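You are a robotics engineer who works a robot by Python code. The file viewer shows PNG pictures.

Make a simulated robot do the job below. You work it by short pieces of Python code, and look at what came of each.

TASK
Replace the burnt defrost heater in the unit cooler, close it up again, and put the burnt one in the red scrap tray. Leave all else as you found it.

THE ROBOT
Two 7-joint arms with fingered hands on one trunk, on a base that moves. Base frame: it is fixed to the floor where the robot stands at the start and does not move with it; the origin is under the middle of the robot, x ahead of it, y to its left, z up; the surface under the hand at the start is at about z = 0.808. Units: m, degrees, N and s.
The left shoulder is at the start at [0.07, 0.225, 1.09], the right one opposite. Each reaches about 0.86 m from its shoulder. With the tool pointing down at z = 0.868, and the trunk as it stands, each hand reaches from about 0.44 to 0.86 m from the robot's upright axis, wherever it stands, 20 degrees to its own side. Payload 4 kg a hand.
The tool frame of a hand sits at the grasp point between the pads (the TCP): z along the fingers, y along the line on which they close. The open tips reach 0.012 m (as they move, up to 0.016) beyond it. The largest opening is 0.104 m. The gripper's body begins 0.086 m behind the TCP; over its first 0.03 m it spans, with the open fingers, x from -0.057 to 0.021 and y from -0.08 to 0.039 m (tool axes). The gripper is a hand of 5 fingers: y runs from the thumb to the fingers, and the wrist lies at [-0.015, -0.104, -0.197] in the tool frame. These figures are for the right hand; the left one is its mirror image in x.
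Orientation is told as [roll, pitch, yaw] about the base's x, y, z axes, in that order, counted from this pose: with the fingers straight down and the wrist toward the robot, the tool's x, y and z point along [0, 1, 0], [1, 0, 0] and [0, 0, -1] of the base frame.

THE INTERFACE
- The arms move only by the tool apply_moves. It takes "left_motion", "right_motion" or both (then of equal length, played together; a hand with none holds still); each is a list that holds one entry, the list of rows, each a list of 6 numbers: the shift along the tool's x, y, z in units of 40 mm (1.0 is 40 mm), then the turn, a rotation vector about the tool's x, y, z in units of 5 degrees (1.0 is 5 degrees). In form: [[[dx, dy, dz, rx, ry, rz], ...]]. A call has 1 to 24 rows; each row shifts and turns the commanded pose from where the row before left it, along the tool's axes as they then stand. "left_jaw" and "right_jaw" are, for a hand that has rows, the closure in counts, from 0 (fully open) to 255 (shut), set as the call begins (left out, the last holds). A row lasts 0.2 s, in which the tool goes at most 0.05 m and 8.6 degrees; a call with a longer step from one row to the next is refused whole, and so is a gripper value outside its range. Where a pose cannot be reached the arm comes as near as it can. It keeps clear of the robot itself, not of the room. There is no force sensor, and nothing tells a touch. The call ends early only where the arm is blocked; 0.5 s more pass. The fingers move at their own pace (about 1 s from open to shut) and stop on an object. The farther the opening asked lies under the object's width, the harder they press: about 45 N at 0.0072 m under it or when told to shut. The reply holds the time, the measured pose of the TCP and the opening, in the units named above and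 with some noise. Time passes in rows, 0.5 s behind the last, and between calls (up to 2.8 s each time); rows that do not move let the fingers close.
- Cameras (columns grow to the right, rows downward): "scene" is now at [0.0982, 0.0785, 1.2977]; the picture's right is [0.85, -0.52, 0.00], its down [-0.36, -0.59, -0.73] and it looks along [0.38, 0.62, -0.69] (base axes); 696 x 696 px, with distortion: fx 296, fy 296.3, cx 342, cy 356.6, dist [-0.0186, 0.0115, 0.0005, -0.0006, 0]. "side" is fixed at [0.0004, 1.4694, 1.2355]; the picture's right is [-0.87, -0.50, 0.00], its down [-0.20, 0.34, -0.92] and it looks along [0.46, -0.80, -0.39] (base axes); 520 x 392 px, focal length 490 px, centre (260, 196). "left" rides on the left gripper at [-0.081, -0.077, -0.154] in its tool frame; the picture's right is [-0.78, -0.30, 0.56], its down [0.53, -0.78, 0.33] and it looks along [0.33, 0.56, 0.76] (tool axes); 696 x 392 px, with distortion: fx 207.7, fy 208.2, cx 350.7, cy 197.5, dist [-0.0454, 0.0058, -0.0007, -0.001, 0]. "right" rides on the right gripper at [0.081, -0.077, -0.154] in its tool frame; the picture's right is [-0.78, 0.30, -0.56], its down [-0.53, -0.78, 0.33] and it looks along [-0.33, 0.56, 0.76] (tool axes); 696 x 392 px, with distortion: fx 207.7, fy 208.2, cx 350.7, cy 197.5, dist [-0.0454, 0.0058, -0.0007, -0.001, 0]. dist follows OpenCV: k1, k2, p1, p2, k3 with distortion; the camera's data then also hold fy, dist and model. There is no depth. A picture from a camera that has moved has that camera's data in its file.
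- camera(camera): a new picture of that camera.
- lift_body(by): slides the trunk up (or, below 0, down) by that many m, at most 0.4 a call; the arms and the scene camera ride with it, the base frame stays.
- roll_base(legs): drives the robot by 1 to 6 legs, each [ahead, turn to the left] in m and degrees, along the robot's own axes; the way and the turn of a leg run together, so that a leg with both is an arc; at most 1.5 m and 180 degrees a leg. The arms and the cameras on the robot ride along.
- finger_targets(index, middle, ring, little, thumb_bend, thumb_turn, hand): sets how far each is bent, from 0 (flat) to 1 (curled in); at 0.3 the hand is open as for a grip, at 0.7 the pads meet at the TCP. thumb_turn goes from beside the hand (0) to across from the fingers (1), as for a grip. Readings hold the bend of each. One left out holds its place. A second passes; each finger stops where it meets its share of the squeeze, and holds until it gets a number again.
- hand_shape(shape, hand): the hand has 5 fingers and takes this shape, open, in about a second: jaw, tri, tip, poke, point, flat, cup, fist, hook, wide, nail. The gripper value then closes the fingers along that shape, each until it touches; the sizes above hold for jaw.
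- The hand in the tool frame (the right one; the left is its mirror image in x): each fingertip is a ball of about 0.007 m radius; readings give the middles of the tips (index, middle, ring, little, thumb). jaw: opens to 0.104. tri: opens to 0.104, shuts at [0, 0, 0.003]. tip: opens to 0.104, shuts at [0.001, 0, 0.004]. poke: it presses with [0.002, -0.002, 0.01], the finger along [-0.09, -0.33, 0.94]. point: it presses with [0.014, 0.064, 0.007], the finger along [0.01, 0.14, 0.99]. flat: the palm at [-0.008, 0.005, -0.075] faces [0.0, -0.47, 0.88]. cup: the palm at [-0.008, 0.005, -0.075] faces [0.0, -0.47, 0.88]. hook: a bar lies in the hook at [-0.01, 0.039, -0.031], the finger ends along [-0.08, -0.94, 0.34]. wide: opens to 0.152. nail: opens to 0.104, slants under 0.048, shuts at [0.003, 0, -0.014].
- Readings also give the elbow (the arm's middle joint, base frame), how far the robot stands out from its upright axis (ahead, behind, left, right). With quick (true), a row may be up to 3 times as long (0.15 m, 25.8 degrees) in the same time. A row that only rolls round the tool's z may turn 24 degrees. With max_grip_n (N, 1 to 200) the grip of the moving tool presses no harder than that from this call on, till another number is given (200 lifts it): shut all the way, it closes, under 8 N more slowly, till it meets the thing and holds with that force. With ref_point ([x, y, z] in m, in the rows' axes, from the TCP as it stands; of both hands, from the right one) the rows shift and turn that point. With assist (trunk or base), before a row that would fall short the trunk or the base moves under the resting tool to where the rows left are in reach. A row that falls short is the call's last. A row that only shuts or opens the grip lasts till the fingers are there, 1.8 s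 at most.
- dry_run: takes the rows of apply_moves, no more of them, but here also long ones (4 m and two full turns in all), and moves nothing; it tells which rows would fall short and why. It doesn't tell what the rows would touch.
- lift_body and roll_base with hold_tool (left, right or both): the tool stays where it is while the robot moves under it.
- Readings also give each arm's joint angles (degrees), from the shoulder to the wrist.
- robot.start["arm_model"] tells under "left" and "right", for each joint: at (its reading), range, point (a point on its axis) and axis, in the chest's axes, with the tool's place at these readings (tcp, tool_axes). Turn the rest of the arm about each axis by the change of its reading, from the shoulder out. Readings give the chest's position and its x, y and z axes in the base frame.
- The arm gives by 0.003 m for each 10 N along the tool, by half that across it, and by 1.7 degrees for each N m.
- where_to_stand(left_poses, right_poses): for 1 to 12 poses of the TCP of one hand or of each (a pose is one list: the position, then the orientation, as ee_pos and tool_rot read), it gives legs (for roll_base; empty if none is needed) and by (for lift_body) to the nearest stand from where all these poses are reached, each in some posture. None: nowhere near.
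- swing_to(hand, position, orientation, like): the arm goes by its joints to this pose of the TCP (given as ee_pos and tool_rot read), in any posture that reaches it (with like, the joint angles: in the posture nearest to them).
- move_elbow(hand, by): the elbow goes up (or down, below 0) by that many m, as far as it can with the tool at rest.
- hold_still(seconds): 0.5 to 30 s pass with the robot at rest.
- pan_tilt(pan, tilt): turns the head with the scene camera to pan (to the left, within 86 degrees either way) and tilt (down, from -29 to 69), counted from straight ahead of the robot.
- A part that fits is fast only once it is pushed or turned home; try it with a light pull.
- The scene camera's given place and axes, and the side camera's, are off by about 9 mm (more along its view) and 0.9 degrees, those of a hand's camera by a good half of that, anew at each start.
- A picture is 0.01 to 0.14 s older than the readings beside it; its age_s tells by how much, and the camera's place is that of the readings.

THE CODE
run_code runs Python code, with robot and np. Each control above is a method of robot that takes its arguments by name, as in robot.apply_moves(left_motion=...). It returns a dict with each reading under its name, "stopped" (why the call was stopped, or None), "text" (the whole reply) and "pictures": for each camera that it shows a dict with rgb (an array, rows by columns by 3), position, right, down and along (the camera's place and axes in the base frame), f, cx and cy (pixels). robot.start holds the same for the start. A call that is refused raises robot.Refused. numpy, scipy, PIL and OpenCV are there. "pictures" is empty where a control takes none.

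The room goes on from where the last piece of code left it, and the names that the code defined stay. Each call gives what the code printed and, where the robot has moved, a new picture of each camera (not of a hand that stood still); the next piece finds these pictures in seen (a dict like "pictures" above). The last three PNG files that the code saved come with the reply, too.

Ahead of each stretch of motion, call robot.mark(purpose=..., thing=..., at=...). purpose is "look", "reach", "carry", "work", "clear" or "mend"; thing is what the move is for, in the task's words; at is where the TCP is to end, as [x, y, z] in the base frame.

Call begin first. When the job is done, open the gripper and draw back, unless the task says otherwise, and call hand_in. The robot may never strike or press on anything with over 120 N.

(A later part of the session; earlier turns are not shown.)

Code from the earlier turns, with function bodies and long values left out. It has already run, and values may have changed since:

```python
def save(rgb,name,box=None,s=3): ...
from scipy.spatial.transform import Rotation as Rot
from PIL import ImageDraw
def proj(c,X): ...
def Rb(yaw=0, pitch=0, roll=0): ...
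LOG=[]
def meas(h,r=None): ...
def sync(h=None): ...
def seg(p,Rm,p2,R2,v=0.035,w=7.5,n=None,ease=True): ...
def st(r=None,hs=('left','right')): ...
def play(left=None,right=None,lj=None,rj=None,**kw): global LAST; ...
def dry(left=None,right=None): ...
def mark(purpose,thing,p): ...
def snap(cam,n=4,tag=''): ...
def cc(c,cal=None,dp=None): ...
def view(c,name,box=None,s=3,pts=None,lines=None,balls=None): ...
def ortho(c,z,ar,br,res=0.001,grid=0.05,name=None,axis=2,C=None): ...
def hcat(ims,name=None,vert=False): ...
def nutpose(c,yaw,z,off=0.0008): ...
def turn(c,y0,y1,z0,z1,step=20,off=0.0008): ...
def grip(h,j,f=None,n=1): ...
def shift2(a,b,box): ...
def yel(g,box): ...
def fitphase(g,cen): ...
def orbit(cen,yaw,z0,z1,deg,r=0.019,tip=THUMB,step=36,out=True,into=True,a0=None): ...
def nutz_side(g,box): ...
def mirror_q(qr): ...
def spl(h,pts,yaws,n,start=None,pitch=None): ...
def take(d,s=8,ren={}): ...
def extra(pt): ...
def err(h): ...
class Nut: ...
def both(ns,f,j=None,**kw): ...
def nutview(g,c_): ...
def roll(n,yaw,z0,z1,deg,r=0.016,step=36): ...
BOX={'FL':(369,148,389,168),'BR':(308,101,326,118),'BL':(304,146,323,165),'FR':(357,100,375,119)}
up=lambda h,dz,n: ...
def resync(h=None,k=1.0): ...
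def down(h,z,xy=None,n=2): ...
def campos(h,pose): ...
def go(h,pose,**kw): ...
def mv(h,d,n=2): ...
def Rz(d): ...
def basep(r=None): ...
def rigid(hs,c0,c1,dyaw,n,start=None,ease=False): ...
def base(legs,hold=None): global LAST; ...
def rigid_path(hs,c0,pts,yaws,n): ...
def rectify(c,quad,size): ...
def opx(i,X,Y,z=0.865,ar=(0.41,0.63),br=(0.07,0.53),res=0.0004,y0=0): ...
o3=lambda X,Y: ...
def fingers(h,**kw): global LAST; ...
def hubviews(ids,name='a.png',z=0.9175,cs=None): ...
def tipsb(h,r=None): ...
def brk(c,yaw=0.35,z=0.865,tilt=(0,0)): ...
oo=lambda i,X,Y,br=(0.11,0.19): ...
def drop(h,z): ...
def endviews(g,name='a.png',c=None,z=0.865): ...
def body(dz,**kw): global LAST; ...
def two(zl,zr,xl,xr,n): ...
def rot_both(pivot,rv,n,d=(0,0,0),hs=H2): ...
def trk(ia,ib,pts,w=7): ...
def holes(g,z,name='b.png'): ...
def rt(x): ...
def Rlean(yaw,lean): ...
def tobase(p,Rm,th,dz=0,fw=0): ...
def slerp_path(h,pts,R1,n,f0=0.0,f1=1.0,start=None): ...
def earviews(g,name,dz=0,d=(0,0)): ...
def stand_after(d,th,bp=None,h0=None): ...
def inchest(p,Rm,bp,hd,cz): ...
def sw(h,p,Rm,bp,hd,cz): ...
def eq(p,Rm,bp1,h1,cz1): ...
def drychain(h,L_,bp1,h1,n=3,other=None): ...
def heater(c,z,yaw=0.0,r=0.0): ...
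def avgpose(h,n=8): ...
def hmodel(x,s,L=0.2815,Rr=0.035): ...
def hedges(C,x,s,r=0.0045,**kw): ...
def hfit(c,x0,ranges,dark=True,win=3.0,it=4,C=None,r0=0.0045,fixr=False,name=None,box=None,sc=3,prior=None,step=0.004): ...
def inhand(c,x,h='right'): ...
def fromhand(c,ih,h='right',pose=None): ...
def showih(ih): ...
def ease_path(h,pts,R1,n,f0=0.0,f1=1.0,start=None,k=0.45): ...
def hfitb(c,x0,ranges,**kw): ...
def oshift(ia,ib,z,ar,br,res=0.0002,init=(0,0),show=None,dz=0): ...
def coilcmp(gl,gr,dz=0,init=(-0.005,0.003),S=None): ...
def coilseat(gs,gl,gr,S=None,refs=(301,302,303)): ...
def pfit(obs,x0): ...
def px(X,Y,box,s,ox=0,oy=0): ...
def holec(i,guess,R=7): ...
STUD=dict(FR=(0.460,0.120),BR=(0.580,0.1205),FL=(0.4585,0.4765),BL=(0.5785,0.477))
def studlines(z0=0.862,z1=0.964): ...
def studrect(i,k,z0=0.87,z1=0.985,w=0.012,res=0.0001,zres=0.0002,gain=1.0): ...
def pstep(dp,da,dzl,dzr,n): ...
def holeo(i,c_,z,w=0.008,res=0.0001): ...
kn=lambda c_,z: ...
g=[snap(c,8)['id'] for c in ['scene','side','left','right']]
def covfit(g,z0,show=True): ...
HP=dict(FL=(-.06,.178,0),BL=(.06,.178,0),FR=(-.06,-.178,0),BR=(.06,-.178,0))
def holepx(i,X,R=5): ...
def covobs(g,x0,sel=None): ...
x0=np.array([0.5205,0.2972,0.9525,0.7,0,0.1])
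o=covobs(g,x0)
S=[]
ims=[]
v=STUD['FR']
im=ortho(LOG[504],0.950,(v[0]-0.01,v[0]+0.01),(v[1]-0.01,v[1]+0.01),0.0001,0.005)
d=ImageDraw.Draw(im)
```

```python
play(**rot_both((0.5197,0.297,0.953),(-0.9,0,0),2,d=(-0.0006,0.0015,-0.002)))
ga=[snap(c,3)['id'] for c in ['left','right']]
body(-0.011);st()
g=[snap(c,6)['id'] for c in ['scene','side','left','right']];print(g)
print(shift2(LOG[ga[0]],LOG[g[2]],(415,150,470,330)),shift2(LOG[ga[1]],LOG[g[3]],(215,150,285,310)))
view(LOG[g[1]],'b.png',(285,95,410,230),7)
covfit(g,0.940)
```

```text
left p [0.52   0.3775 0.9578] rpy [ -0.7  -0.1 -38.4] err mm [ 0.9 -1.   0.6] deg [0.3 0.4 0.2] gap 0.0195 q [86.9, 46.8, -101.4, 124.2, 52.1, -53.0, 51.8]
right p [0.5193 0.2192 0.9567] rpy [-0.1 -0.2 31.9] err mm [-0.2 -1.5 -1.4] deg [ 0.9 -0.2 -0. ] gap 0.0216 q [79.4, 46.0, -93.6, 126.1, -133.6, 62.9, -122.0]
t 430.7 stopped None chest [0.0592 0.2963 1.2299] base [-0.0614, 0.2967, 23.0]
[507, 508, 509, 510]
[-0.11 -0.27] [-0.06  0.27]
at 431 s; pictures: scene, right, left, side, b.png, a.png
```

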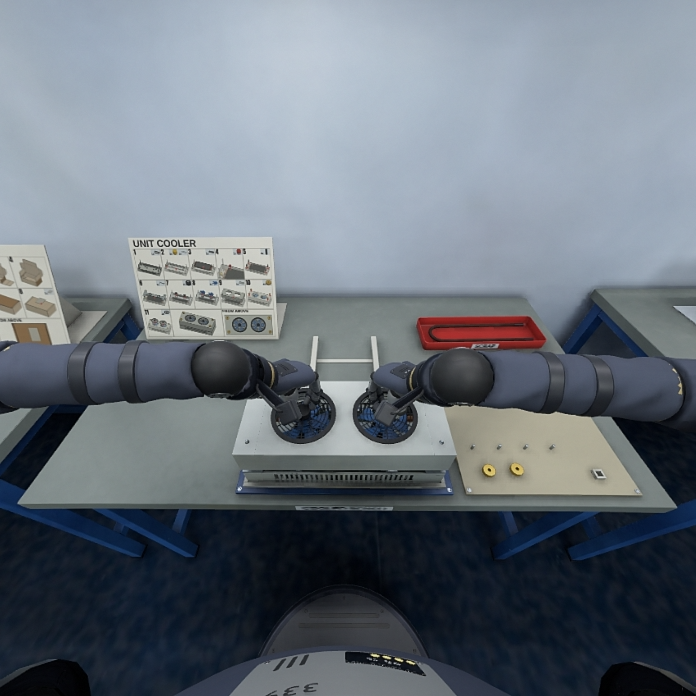

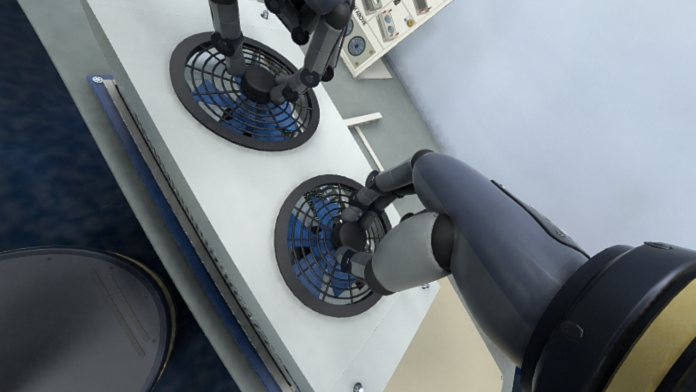

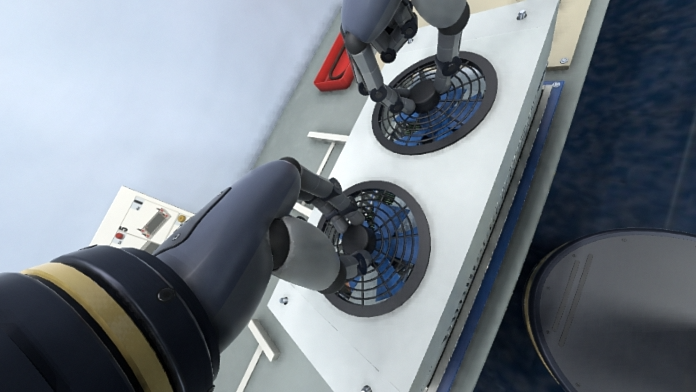

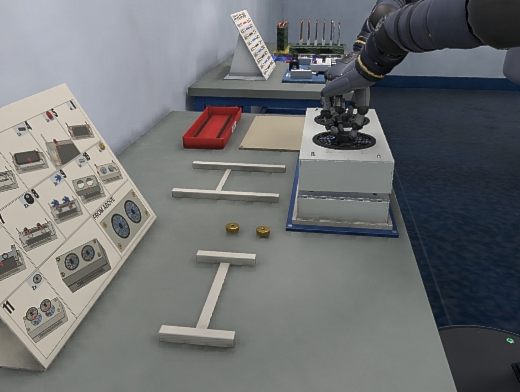

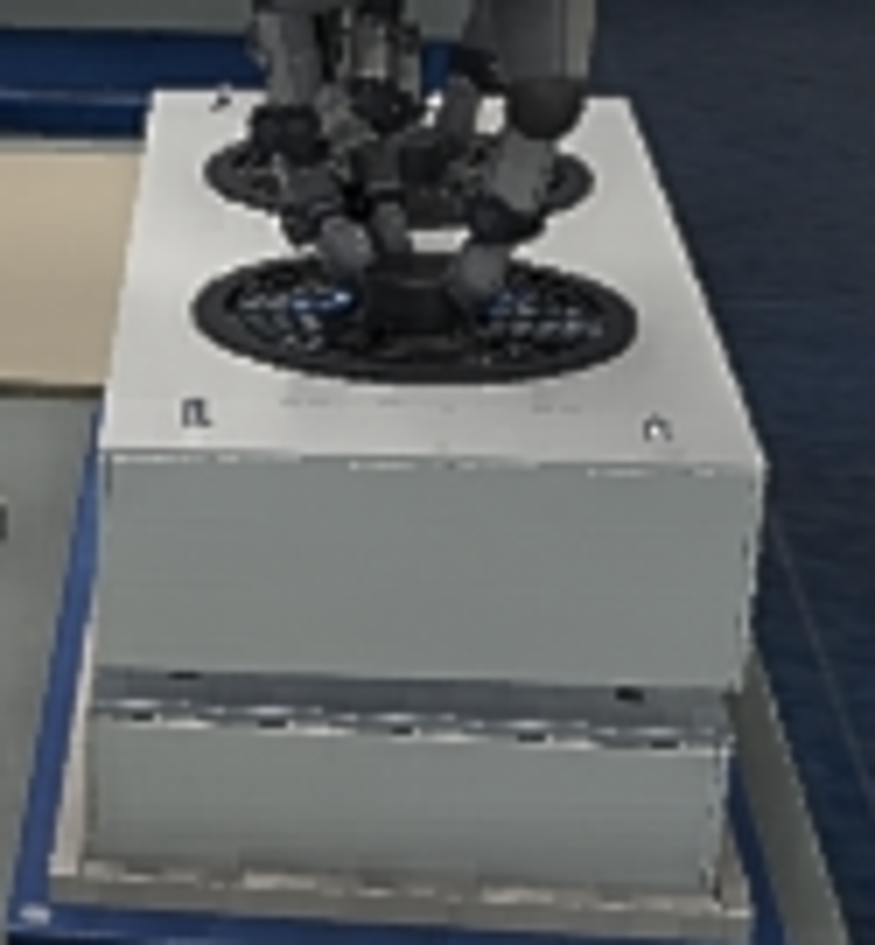

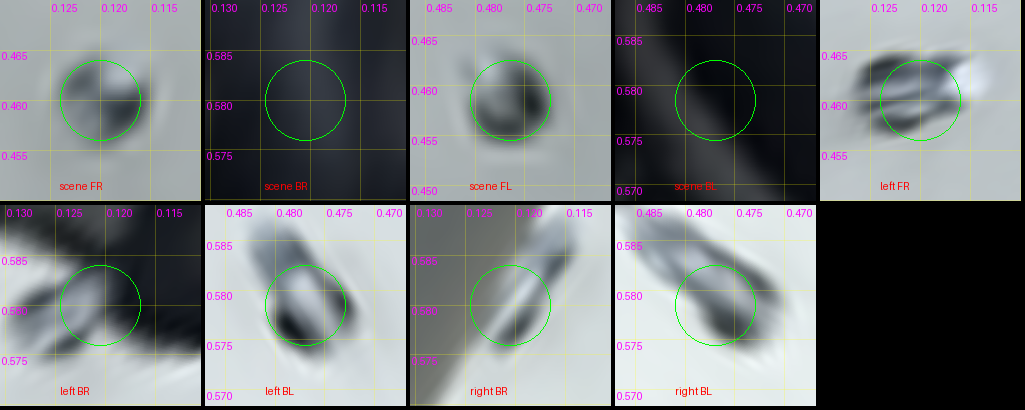

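```python
body(-0.0138);st()
g2=[snap(c,6)['id'] for c in ['scene','side','left','right']];print(g2)
print(shift2(LOG[g[2]],LOG[g2[2]],(415,150,470,330)),shift2(LOG[g[3]],LOG[g2[3]],(215,150,285,310)))
hcat([view(LOG[i],None,(285,105,410,230),6) for i in (126,g2[1])],'b.png')
for box in [(296,156,312,172),(385,158,400,175),(298,190,392,204),(304,108,318,120)]: print(shift2(LOG[126],LOG[g2[1]],box))
```

```text
left p [0.5188 0.3769 0.947 ] rpy [ -0.6  -0.3 -38.5] err mm [-0.3 -1.6  3.6] deg [0.2 0.1 0.1] gap 0.0202 q [86.5, 46.8, -101.1, 124.2, 51.8, -53.0, 51.8]
right p [0.5188 0.221  0.9458] rpy [-0.3 -0.3 32. ] err mm [-0.7  0.4  1.5] deg [ 0.8 -0.4  0.1] gap 0.0217 q [79.5, 45.9, -93.7, 126.1, -133.8, 62.8, -121.9]
t 431.6 stopped None chest [0.0593 0.2968 1.2176] base [-0.0614, 0.2967, 23.0]
[511, 512, 513, 514]
[-0.24  0.21] [0.18 0.16]
[-0.55  0.22]
[-0.39  0.01]
[-0.27 -0.03]
[-0.09 -0.  ]
at 432 s; pictures: scene, right, left, side, b.png
```

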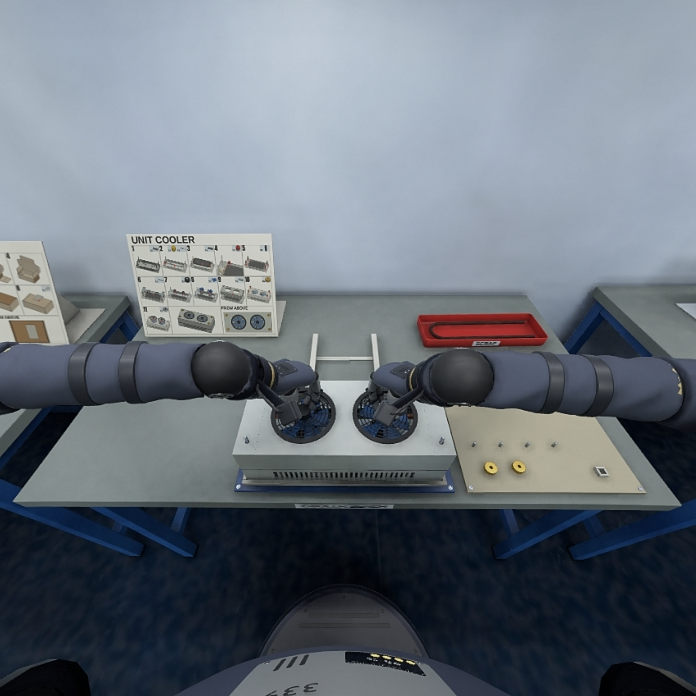

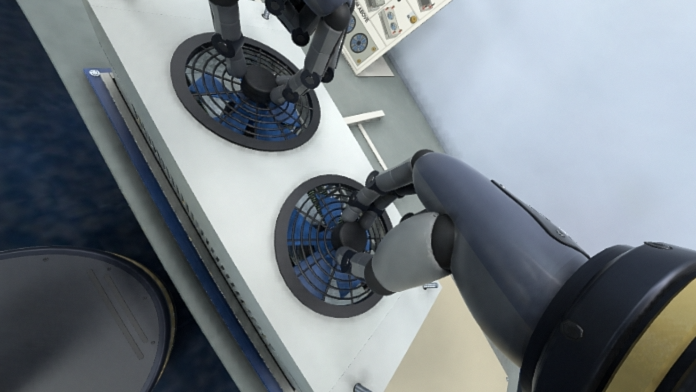

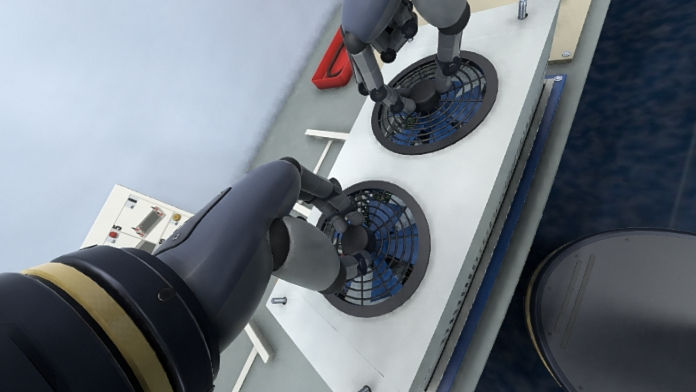

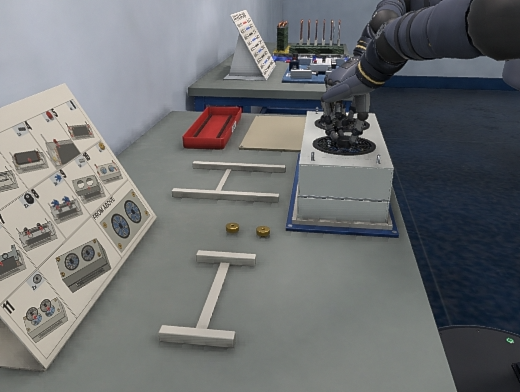

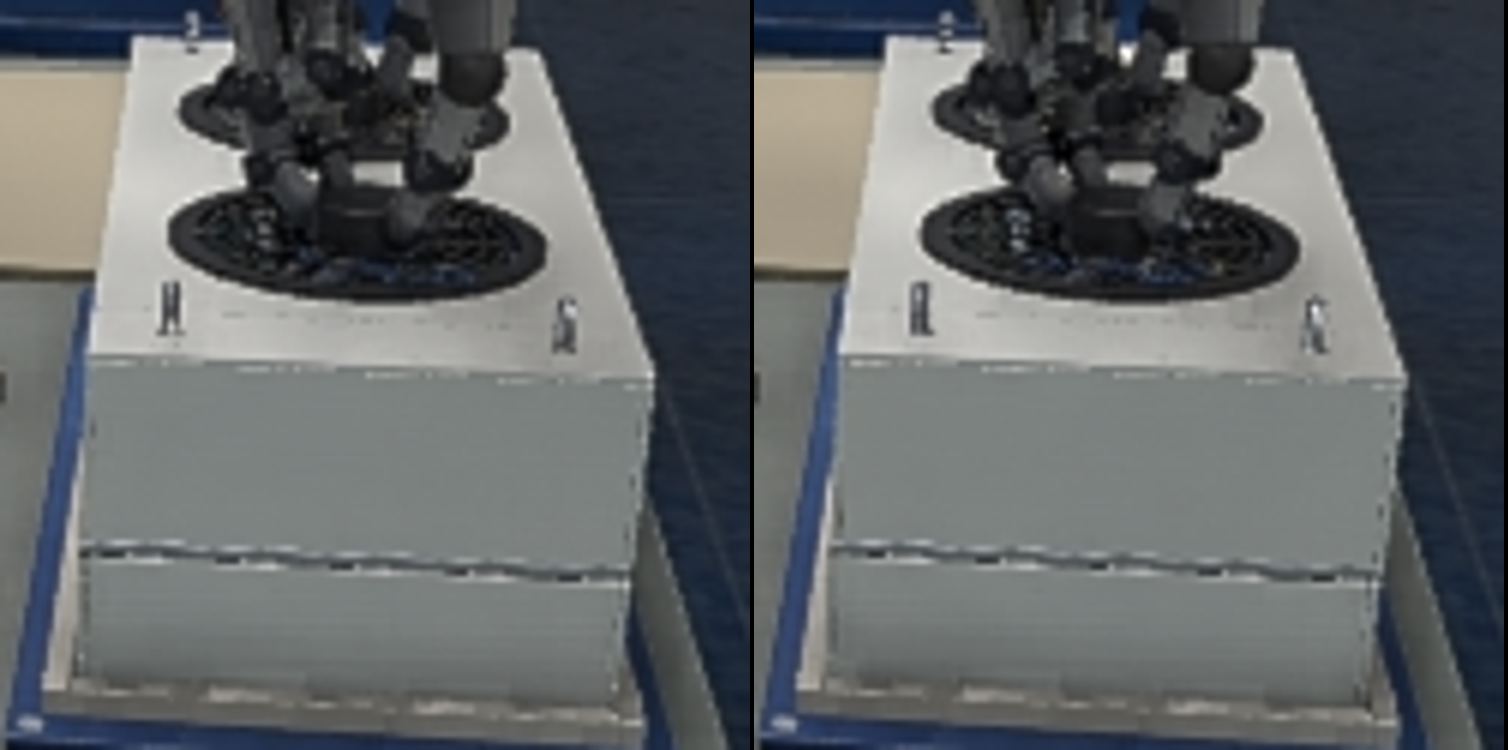

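```python
last=None
for i in range(0,124):
    c=LOG[i];r=c['r']
    if 'left_ee_pos' not in r or r['t']==last: continue
    last=r['t']
    f=lambda h:'%s y%.0f g%.4f q7 %.0f'%(meas(h,r)[0].round(4).tolist(),Rot.from_matrix(meas(h,r)[1]@Rb(0).T).as_euler('xyz',degrees=True)[2],r[h+'_finger_gap'],r[h+'_joint angles'][6])
    print(i,c['cam'],round(r['t'],1),'L',f('left'),'R',f('right'))
```

```text
0 scene 0.0 L [0.4268, 0.2076, 1.0237] y-23 g0.1037 q7 36 R [0.4288, -0.1014, 0.9513] y-23 g0.1035 q7 -74
4 scene 13.8 L [0.3716, 0.6538, 1.1729] y-0 g0.1037 q7 35 R [0.4953, 0.3704, 1.1002] y-0 g0.1035 q7 -74
8 right 17.1 L [0.3714, 0.6532, 1.1732] y-0 g0.1037 q7 35 R [0.4695, 0.1704, 1.0189] y-75 g0.0502 q7 -10
9 right 18.8 L [0.3716, 0.6537, 1.1731] y-0 g0.1037 q7 35 R [0.4594, 0.1204, 0.9671] y-120 g0.0402 q7 18
11 right 21.1 L [0.3716, 0.6536, 1.173] y-0 g0.1037 q7 35 R [0.4612, 0.1192, 0.9417] y-120 g0.0194 q7 18
13 right 22.4 L [0.3719, 0.6539, 1.1729] y-0 g0.1037 q7 35 R [0.4583, 0.1215, 0.9403] y-60 g0.0125 q7 -15
15 right 23.5 L [0.3743, 0.6544, 1.1719] y-0 g0.1037 q7 35 R [0.4598, 0.1194, 0.9432] y-60 g0.0130 q7 -15
17 right 25.6 L [0.3727, 0.6538, 1.174] y0 g0.1037 q7 36 R [0.4589, 0.1194, 0.9438] y40 g0.0108 q7 -135
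19 right 26.3 L [0.3731, 0.6541, 1.172] y-0 g0.1037 q7 35 R [0.4589, 0.1193, 0.9438] y40 g0.0112 q7 -135
21 right 27.4 L [0.3743, 0.654, 1.1729] y-0 g0.1037 q7 35 R [0.4587, 0.12, 0.9434] y40 g0.0373 q7 -135
23 right 29.5 L [0.3746, 0.6537, 1.1733] y-0 g0.1037 q7 36 R [0.4613, 0.1189, 0.943] y-141 g0.0395 q7 31
25 right 31.4 L [0.3743, 0.6541, 1.1733] y-0 g0.1037 q7 36 R [0.4611, 0.1194, 0.9425] y-140 g0.0180 q7 31
26 right 33.9 L [0.3748, 0.654, 1.1733] y0 g0.1037 q7 36 R [0.4589, 0.1201, 0.9438] y41 g0.0165 q7 -135
28 right 34.8 L [0.373, 0.6546, 1.1715] y-0 g0.1037 q7 35 R [0.4593, 0.1204, 0.9448] y41 g0.0157 q7 -135
31 right 35.6 L [0.3729, 0.6548, 1.1714] y-0 g0.1037 q7 35 R [0.4591, 0.1211, 0.9443] y26 g0.0156 q7 -112
32 right 37.4 L [0.3734, 0.6542, 1.1715] y-0 g0.1037 q7 36 R [0.4608, 0.121, 0.9522] y26 g0.0104 q7 -113
34 right 39.8 L [0.372, 0.6539, 1.1736] y-0 g0.1037 q7 35 R [0.4573, 0.1169, 0.9403] y25 g0.0407 q7 -112
36 right 42.3 L [0.3736, 0.6539, 1.1732] y-0 g0.1037 q7 35 R [0.4601, 0.1174, 0.9422] y25 g0.0078 q7 -112
38 right 43.9 L [0.3733, 0.6524, 1.1745] y0 g0.1037 q7 35 R [0.4587, 0.1163, 0.9426] y25 g0.0054 q7 -112
40 right 45.6 L [0.3742, 0.6528, 1.1742] y0 g0.1037 q7 35 R [0.4602, 0.1195, 0.9541] y25 g0.0049 q7 -114
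44 side 47.0 L [0.3751, 0.6529, 1.1741] y0 g0.1037 q7 35 R [0.4605, 0.1155, 0.944] y25 g0.0049 q7 -113
46 side 47.8 L [0.3743, 0.6535, 1.1729] y-0 g0.1037 q7 35 R [0.4595, 0.1153, 0.9429] y25 g0.0050 q7 -113
47 right 51.6 L [0.3734, 0.6543, 1.1721] y-0 g0.1037 q7 35 R [0.4598, 0.119, 0.9403] y-140 g0.0410 q7 31
49 right 55.0 L [0.3736, 0.6538, 1.172] y-0 g0.1037 q7 35 R [0.4596, 0.1171, 0.9416] y40 g0.0094 q7 -131
51 right 55.9 L [0.3746, 0.6543, 1.1718] y-0 g0.1037 q7 35 R [0.46, 0.117, 0.9413] y41 g0.0088 q7 -134
53 right 57.4 L [0.3727, 0.653, 1.1726] y-0 g0.1037 q7 36 R [0.4581, 0.1168, 0.9419] y40 g0.0406 q7 -134
54 right 59.5 L [0.3723, 0.6525, 1.173] y-0 g0.1037 q7 35 R [0.4614, 0.1192, 0.9409] y-140 g0.0405 q7 31
56 right 63.0 L [0.3734, 0.6539, 1.1729] y0 g0.1037 q7 36 R [0.4598, 0.1178, 0.9454] y40 g0.0208 q7 -125
57 right 65.1 L [0.373, 0.6542, 1.1732] y-0 g0.1037 q7 36 R [0.46, 0.1183, 0.9427] y-90 g0.0405 q7 2
59 right 69.6 L [0.3728, 0.6545, 1.1725] y-0 g0.1037 q7 36 R [0.4599, 0.1188, 0.9448] y-90 g0.0411 q7 1
61 right 72.0 L [0.3737, 0.6536, 1.1727] y-0 g0.1037 q7 36 R [0.4608, 0.1198, 0.9441] y-90 g0.0184 q7 1
63 right 77.4 L [0.3728, 0.6534, 1.1733] y0 g0.1037 q7 36 R [0.4584, 0.1186, 0.9436] y-25 g0.0109 q7 -45
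65 right 79.7 L [0.3735, 0.6524, 1.1724] y-0 g0.1037 q7 35 R [0.4603, 0.116, 0.9436] y42 g0.0110 q7 -139
67 right 83.0 L [0.3745, 0.6551, 1.1725] y-0 g0.1037 q7 35 R [0.4622, 0.1188, 0.9431] y165 g0.0371 q7 66
68 right 86.8 L [0.3748, 0.6547, 1.1729] y-0 g0.1037 q7 36 R [0.4581, 0.1188, 0.9452] y42 g0.0185 q7 -131
70 right 87.6 L [0.374, 0.6541, 1.1728] y-0 g0.1037 q7 36 R [0.4587, 0.1189, 0.9469] y42 g0.0185 q7 -133
72 right 90.6 L [0.3727, 0.653, 1.1725] y-0 g0.1037 q7 36 R [0.46, 0.1187, 0.942] y165 g0.0374 q7 64
74 right 94.7 L [0.3737, 0.6541, 1.1722] y-0 g0.1037 q7 36 R [0.4587, 0.1179, 0.9444] y42 g0.0165 q7 -132
76 side 97.6 L [0.3731, 0.6521, 1.173] y-0 g0.1037 q7 36 R [0.4612, 0.1162, 0.9438] y180 g0.0413 q7 55
78 side 102.6 L [0.3732, 0.6532, 1.1732] y-0 g0.1037 q7 36 R [0.4625, 0.1178, 0.9462] y180 g0.0414 q7 55
80 right 105.7 L [0.3729, 0.6537, 1.1731] y-0 g0.1037 q7 36 R [0.4588, 0.1183, 0.9486] y43 g0.0160 q7 -130
82 right 108.6 L [0.3724, 0.6529, 1.1728] y-0 g0.1037 q7 36 R [0.4629, -0.008, 0.8399] y-25 g0.0149 q7 -63
84 right 109.9 L [0.373, 0.653, 1.1726] y-0 g0.1037 q7 36 R [0.4627, -0.0077, 0.8209] y-28 g0.0156 q7 -48
85 right 112.4 L [0.3727, 0.6532, 1.1726] y-0 g0.1037 q7 36 R [0.4627, -0.0075, 0.8519] y-32 g0.0413 q7 -54
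87 left 116.3 L [0.5118, 0.5602, 1.0494] y-75 g0.0387 q7 -40 R [0.5316, 0.0485, 1.0102] y-108 g0.0414 q7 -8
89 left 120.1 L [0.4612, 0.4734, 0.9636] y166 g0.0387 q7 -129 R [0.5812, 0.1174, 0.965] y165 g0.0414 q7 47
91 left 121.3 L [0.4592, 0.4745, 0.9409] y165 g0.0389 q7 -130 R [0.5796, 0.1183, 0.9399] y165 g0.0417 q7 46
94 left 129.8 L [0.4583, 0.4774, 0.9414] y-180 g0.0404 q7 -123 R [0.5807, 0.1199, 0.9408] y180 g0.0410 q7 37
97 left 134.9 L [0.459, 0.4737, 0.9436] y180 g0.0400 q7 -123 R [0.5794, 0.1173, 0.9429] y-180 g0.0413 q7 37
100 left 139.8 L [0.4603, 0.4746, 0.9443] y180 g0.0393 q7 -122 R [0.5792, 0.118, 0.9432] y-180 g0.0417 q7 37
103 left 145.3 L [0.4583, 0.4743, 0.9453] y180 g0.0404 q7 -122 R [0.5828, 0.1185, 0.9455] y-180 g0.0405 q7 37
106 left 147.7 L [0.4581, 0.4755, 0.9504] y-60 g0.0181 q7 3 R [0.5811, 0.121, 0.951] y-59 g0.0198 q7 -38
109 left 151.1 L [0.7236, 0.5377, 0.8321] y-68 g0.0180 q7 -77 R [0.4637, -0.0674, 0.8404] y-60 g0.0198 q7 -42
111 left 154.9 L [0.7242, 0.5382, 0.844] y-68 g0.0412 q7 -75 R [0.4629, -0.0678, 0.8525] y-60 g0.0416 q7 -44
114 left 157.3 L [0.5791, 0.4766, 0.9613] y-110 g0.0412 q7 -82 R [0.4628, -0.0678, 0.8526] y-60 g0.0416 q7 -44
116 side 163.1 L [0.5793, 0.4768, 0.9416] y-0 g0.0414 q7 77 R [0.4627, -0.0678, 0.8524] y-60 g0.0416 q7 -44
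117 side 168.5 L [0.579, 0.476, 0.9438] y0 g0.0399 q7 76 R [0.4623, -0.0681, 0.8528] y-60 g0.0416 q7 -44
119 side 176.7 L [0.5803, 0.4754, 0.9441] y-0 g0.0413 q7 76 R [0.4639, -0.067, 0.8514] y-60 g0.0416 q7 -44
120 left 179.0 L [0.5777, 0.4784, 0.9522] y35 g0.0212 q7 108 R [0.4632, -0.0675, 0.8529] y-60 g0.0416 q7 -44
121 left 186.7 L [0.6654, 0.5444, 0.8444] y-68 g0.0430 q7 -63 R [0.4634, -0.0673, 0.8528] y-60 g0.0416 q7 -44
at 432 s; pictures: none, as the robot has not moved
```

```python
import linecache
ks=[k for k in linecache.cache if k.startswith('code')]
ks.sort(key=lambda s:int(s[4:]))
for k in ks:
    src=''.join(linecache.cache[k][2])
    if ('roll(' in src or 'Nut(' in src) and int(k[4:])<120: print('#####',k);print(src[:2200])
```

```text
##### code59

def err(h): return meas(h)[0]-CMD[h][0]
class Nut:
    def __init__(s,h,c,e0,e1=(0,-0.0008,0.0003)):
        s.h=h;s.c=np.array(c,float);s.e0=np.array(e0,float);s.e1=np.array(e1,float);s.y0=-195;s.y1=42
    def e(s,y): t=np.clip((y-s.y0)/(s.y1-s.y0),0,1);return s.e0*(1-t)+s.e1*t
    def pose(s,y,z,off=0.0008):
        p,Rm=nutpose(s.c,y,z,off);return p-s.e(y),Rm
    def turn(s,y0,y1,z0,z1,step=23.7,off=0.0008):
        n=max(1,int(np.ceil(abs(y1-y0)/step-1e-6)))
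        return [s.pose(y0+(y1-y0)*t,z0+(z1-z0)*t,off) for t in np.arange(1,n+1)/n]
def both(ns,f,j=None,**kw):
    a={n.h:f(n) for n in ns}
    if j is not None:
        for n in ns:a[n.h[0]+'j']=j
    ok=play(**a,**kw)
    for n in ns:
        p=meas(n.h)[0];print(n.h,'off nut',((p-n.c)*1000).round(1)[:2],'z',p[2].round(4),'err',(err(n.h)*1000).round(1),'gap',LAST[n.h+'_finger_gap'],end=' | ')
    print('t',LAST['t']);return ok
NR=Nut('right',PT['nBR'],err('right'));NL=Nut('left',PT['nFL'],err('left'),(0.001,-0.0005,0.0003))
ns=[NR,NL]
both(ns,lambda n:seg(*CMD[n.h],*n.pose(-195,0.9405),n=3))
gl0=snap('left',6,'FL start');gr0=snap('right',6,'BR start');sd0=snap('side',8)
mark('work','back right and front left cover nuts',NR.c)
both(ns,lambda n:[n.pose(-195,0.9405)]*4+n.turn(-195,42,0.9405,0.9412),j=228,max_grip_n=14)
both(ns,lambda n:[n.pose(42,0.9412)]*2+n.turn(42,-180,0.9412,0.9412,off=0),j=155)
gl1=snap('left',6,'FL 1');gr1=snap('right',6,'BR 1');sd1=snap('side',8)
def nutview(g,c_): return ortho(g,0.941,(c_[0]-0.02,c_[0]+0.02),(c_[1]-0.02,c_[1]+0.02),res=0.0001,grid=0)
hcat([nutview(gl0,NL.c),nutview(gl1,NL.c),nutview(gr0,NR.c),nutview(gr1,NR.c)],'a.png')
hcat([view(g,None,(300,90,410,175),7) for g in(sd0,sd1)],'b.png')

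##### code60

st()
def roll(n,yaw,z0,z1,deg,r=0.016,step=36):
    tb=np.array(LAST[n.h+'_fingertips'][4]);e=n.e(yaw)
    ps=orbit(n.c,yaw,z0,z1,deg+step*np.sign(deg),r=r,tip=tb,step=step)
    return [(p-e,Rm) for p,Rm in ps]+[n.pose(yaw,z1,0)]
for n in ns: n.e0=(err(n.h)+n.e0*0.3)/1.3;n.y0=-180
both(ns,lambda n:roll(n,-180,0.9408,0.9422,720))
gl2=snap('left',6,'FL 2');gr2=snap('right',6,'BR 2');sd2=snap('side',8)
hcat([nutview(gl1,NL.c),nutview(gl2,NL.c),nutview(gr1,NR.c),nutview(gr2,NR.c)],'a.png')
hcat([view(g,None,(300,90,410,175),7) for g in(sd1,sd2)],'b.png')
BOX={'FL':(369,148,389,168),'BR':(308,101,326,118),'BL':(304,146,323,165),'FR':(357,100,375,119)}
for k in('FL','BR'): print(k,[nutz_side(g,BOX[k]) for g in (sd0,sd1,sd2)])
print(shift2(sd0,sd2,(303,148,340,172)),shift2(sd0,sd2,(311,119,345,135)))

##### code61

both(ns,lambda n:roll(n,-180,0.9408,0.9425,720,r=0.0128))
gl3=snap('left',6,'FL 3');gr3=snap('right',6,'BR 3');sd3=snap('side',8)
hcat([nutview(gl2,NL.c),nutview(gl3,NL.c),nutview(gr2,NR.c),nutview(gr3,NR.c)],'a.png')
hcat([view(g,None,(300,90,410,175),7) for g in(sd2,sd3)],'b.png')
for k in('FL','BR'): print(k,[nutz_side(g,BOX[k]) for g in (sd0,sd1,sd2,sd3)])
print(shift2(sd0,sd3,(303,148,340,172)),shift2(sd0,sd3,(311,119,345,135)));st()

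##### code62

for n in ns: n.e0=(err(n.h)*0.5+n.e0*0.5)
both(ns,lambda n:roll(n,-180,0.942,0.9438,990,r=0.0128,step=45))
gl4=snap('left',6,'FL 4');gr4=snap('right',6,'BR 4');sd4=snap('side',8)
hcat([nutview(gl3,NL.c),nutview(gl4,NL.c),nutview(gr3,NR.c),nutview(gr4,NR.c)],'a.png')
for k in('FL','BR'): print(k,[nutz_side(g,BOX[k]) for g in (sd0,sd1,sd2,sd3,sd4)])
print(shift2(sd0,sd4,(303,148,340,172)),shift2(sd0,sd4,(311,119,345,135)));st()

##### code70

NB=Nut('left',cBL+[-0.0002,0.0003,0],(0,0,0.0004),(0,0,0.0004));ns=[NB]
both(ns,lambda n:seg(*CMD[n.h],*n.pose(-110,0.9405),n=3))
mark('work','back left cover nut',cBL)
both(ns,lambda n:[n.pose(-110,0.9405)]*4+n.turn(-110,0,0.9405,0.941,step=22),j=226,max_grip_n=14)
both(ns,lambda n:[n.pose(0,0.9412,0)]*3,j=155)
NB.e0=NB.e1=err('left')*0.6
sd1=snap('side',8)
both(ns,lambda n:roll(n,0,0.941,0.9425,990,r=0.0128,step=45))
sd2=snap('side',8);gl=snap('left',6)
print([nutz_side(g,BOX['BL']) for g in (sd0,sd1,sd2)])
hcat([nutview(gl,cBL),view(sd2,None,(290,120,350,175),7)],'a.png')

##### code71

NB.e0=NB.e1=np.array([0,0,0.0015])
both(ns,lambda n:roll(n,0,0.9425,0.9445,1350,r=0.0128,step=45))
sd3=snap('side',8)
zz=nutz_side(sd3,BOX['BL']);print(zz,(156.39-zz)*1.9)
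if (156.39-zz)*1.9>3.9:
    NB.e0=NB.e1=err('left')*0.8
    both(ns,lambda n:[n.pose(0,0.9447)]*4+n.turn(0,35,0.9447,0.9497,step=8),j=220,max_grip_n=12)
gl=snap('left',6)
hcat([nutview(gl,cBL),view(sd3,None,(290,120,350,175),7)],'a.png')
at 432 s; pictures: none, as the robot has not moved
```

```python
import inspect, linecache
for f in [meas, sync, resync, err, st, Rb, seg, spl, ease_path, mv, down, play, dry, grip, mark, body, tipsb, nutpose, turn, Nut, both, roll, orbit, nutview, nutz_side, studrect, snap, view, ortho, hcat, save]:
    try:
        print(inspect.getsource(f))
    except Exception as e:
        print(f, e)
print(STUD, BOX)
st()
```

```text
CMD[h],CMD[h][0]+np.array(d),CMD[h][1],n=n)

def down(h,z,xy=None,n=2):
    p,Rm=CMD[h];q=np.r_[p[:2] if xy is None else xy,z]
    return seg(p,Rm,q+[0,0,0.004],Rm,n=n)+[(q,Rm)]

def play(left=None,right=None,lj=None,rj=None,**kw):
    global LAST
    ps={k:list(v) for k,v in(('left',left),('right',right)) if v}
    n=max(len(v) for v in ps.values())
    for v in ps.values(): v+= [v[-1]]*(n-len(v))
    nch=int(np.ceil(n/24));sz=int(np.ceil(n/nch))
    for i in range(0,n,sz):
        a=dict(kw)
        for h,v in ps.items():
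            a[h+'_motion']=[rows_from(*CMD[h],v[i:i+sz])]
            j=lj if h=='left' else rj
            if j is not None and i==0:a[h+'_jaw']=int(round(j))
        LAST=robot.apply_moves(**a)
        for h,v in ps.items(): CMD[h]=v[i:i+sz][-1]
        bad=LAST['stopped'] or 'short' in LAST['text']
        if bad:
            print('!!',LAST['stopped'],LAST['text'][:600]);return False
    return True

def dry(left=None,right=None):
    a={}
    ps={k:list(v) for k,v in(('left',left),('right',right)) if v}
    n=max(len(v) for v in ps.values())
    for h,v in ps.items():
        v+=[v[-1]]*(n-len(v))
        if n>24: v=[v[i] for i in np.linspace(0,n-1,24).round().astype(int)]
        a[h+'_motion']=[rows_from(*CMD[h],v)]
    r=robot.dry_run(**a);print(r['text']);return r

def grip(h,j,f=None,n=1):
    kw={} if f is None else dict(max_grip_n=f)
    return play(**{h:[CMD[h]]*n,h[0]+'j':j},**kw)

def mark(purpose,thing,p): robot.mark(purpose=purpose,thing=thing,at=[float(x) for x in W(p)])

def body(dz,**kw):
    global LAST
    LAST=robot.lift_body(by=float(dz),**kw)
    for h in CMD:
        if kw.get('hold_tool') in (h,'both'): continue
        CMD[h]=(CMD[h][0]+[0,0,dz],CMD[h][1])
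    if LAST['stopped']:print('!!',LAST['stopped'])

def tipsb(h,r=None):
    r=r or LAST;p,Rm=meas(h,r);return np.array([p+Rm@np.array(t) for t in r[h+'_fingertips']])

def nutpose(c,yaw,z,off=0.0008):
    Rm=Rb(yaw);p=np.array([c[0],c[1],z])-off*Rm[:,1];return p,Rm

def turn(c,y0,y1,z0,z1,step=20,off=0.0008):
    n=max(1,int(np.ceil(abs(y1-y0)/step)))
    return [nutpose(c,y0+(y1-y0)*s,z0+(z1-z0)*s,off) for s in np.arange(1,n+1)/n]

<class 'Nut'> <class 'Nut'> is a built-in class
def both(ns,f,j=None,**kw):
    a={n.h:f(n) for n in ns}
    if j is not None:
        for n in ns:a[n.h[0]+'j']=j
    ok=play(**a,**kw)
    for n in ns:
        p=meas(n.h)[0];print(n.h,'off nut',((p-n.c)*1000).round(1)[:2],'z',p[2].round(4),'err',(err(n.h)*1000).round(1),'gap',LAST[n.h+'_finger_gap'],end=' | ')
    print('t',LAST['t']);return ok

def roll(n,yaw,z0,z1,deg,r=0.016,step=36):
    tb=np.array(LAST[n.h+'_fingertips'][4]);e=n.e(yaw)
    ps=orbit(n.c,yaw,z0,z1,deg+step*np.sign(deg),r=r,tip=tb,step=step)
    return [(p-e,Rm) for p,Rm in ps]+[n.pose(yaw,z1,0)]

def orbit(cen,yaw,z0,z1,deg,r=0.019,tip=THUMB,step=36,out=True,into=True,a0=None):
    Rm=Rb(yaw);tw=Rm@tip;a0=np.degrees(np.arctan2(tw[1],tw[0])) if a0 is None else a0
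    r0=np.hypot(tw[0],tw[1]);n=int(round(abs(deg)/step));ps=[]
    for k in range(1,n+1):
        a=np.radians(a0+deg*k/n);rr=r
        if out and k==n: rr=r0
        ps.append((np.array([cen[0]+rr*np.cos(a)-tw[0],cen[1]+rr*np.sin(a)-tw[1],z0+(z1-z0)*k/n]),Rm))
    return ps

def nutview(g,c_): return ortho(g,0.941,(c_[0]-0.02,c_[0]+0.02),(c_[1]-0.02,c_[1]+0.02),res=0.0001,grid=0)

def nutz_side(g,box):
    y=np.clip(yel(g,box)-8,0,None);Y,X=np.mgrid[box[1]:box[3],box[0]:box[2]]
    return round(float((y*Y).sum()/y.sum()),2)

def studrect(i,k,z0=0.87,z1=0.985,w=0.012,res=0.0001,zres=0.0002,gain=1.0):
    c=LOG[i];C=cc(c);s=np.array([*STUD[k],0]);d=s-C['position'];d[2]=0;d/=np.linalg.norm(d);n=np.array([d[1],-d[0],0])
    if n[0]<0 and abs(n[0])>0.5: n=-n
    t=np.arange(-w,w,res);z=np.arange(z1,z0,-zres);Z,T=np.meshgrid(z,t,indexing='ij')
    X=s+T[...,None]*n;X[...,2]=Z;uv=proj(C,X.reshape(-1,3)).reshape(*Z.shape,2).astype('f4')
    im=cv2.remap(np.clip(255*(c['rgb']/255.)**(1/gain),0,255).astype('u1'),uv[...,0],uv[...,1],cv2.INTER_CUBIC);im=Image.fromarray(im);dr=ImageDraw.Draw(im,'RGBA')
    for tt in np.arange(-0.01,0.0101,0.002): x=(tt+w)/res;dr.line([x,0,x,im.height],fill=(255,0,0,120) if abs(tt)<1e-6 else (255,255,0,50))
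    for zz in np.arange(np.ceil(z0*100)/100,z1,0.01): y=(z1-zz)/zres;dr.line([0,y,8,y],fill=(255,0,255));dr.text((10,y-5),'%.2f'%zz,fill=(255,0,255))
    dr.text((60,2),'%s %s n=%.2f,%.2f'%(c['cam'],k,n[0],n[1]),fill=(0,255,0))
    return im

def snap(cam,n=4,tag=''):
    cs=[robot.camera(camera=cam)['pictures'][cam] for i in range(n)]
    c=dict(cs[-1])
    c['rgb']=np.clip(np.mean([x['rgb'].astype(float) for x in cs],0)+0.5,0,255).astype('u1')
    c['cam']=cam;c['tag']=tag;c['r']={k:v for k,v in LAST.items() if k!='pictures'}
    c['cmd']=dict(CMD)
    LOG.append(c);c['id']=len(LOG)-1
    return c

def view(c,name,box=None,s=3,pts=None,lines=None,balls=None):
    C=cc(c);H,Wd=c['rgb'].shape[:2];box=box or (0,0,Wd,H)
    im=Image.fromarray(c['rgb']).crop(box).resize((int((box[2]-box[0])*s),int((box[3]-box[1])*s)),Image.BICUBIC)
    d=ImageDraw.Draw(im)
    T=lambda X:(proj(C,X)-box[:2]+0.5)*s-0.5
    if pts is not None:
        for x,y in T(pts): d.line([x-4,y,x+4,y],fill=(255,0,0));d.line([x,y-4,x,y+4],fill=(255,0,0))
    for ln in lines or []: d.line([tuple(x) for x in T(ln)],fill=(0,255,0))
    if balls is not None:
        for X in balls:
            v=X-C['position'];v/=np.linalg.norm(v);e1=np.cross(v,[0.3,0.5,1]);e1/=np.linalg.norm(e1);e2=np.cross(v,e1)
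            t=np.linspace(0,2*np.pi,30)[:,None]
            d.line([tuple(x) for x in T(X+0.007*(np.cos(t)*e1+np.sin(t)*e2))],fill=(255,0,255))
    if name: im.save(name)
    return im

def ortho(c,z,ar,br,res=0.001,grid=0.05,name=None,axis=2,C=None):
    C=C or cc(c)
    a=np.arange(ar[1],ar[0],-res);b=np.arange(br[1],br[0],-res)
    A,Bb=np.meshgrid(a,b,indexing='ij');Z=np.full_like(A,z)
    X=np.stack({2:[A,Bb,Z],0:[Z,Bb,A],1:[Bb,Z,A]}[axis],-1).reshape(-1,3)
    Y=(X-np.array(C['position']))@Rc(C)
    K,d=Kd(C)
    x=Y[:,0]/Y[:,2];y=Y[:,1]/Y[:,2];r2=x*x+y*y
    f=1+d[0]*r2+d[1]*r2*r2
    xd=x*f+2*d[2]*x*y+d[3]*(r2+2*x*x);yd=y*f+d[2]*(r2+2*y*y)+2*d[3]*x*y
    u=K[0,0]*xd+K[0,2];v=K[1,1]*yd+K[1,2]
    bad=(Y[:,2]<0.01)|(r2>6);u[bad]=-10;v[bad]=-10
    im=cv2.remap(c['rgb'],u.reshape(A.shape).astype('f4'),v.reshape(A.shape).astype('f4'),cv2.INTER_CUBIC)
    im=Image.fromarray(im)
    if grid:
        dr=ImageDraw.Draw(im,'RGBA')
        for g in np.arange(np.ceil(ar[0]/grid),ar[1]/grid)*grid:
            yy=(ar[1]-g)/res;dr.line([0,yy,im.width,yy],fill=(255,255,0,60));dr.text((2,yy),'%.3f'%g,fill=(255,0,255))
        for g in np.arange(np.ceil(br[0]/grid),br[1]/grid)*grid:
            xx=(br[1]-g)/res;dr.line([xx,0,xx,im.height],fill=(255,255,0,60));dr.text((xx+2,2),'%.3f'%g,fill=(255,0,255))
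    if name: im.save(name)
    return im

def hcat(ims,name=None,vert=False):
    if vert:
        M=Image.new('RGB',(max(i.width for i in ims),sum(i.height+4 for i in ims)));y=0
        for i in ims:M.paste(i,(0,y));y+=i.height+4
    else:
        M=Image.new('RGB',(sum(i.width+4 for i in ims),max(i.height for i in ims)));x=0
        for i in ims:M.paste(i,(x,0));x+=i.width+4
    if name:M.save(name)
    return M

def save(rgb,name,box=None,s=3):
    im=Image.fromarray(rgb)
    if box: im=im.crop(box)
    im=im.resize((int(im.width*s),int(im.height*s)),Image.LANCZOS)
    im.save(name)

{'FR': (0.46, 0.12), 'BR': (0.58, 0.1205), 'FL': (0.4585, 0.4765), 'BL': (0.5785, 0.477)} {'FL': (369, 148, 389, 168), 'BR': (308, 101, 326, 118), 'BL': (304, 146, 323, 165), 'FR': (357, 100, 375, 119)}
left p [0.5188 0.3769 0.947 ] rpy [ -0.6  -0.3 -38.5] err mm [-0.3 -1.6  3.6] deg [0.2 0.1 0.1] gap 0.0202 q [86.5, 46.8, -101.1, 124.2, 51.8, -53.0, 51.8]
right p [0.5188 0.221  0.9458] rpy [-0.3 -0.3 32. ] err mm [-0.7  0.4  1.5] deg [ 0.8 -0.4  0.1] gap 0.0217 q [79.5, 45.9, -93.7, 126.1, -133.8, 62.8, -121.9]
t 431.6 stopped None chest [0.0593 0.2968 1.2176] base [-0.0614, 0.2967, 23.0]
at 432 s; pictures: none, as the robot has not moved
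```

```python
sc=snap('scene');sd=snap('side')
save(sc['rgb'],'a.png',s=1.6);save(sd['rgb'],'b.png',s=2.2)
```

```text
at 432 s; pictures: a.png, b.png
```

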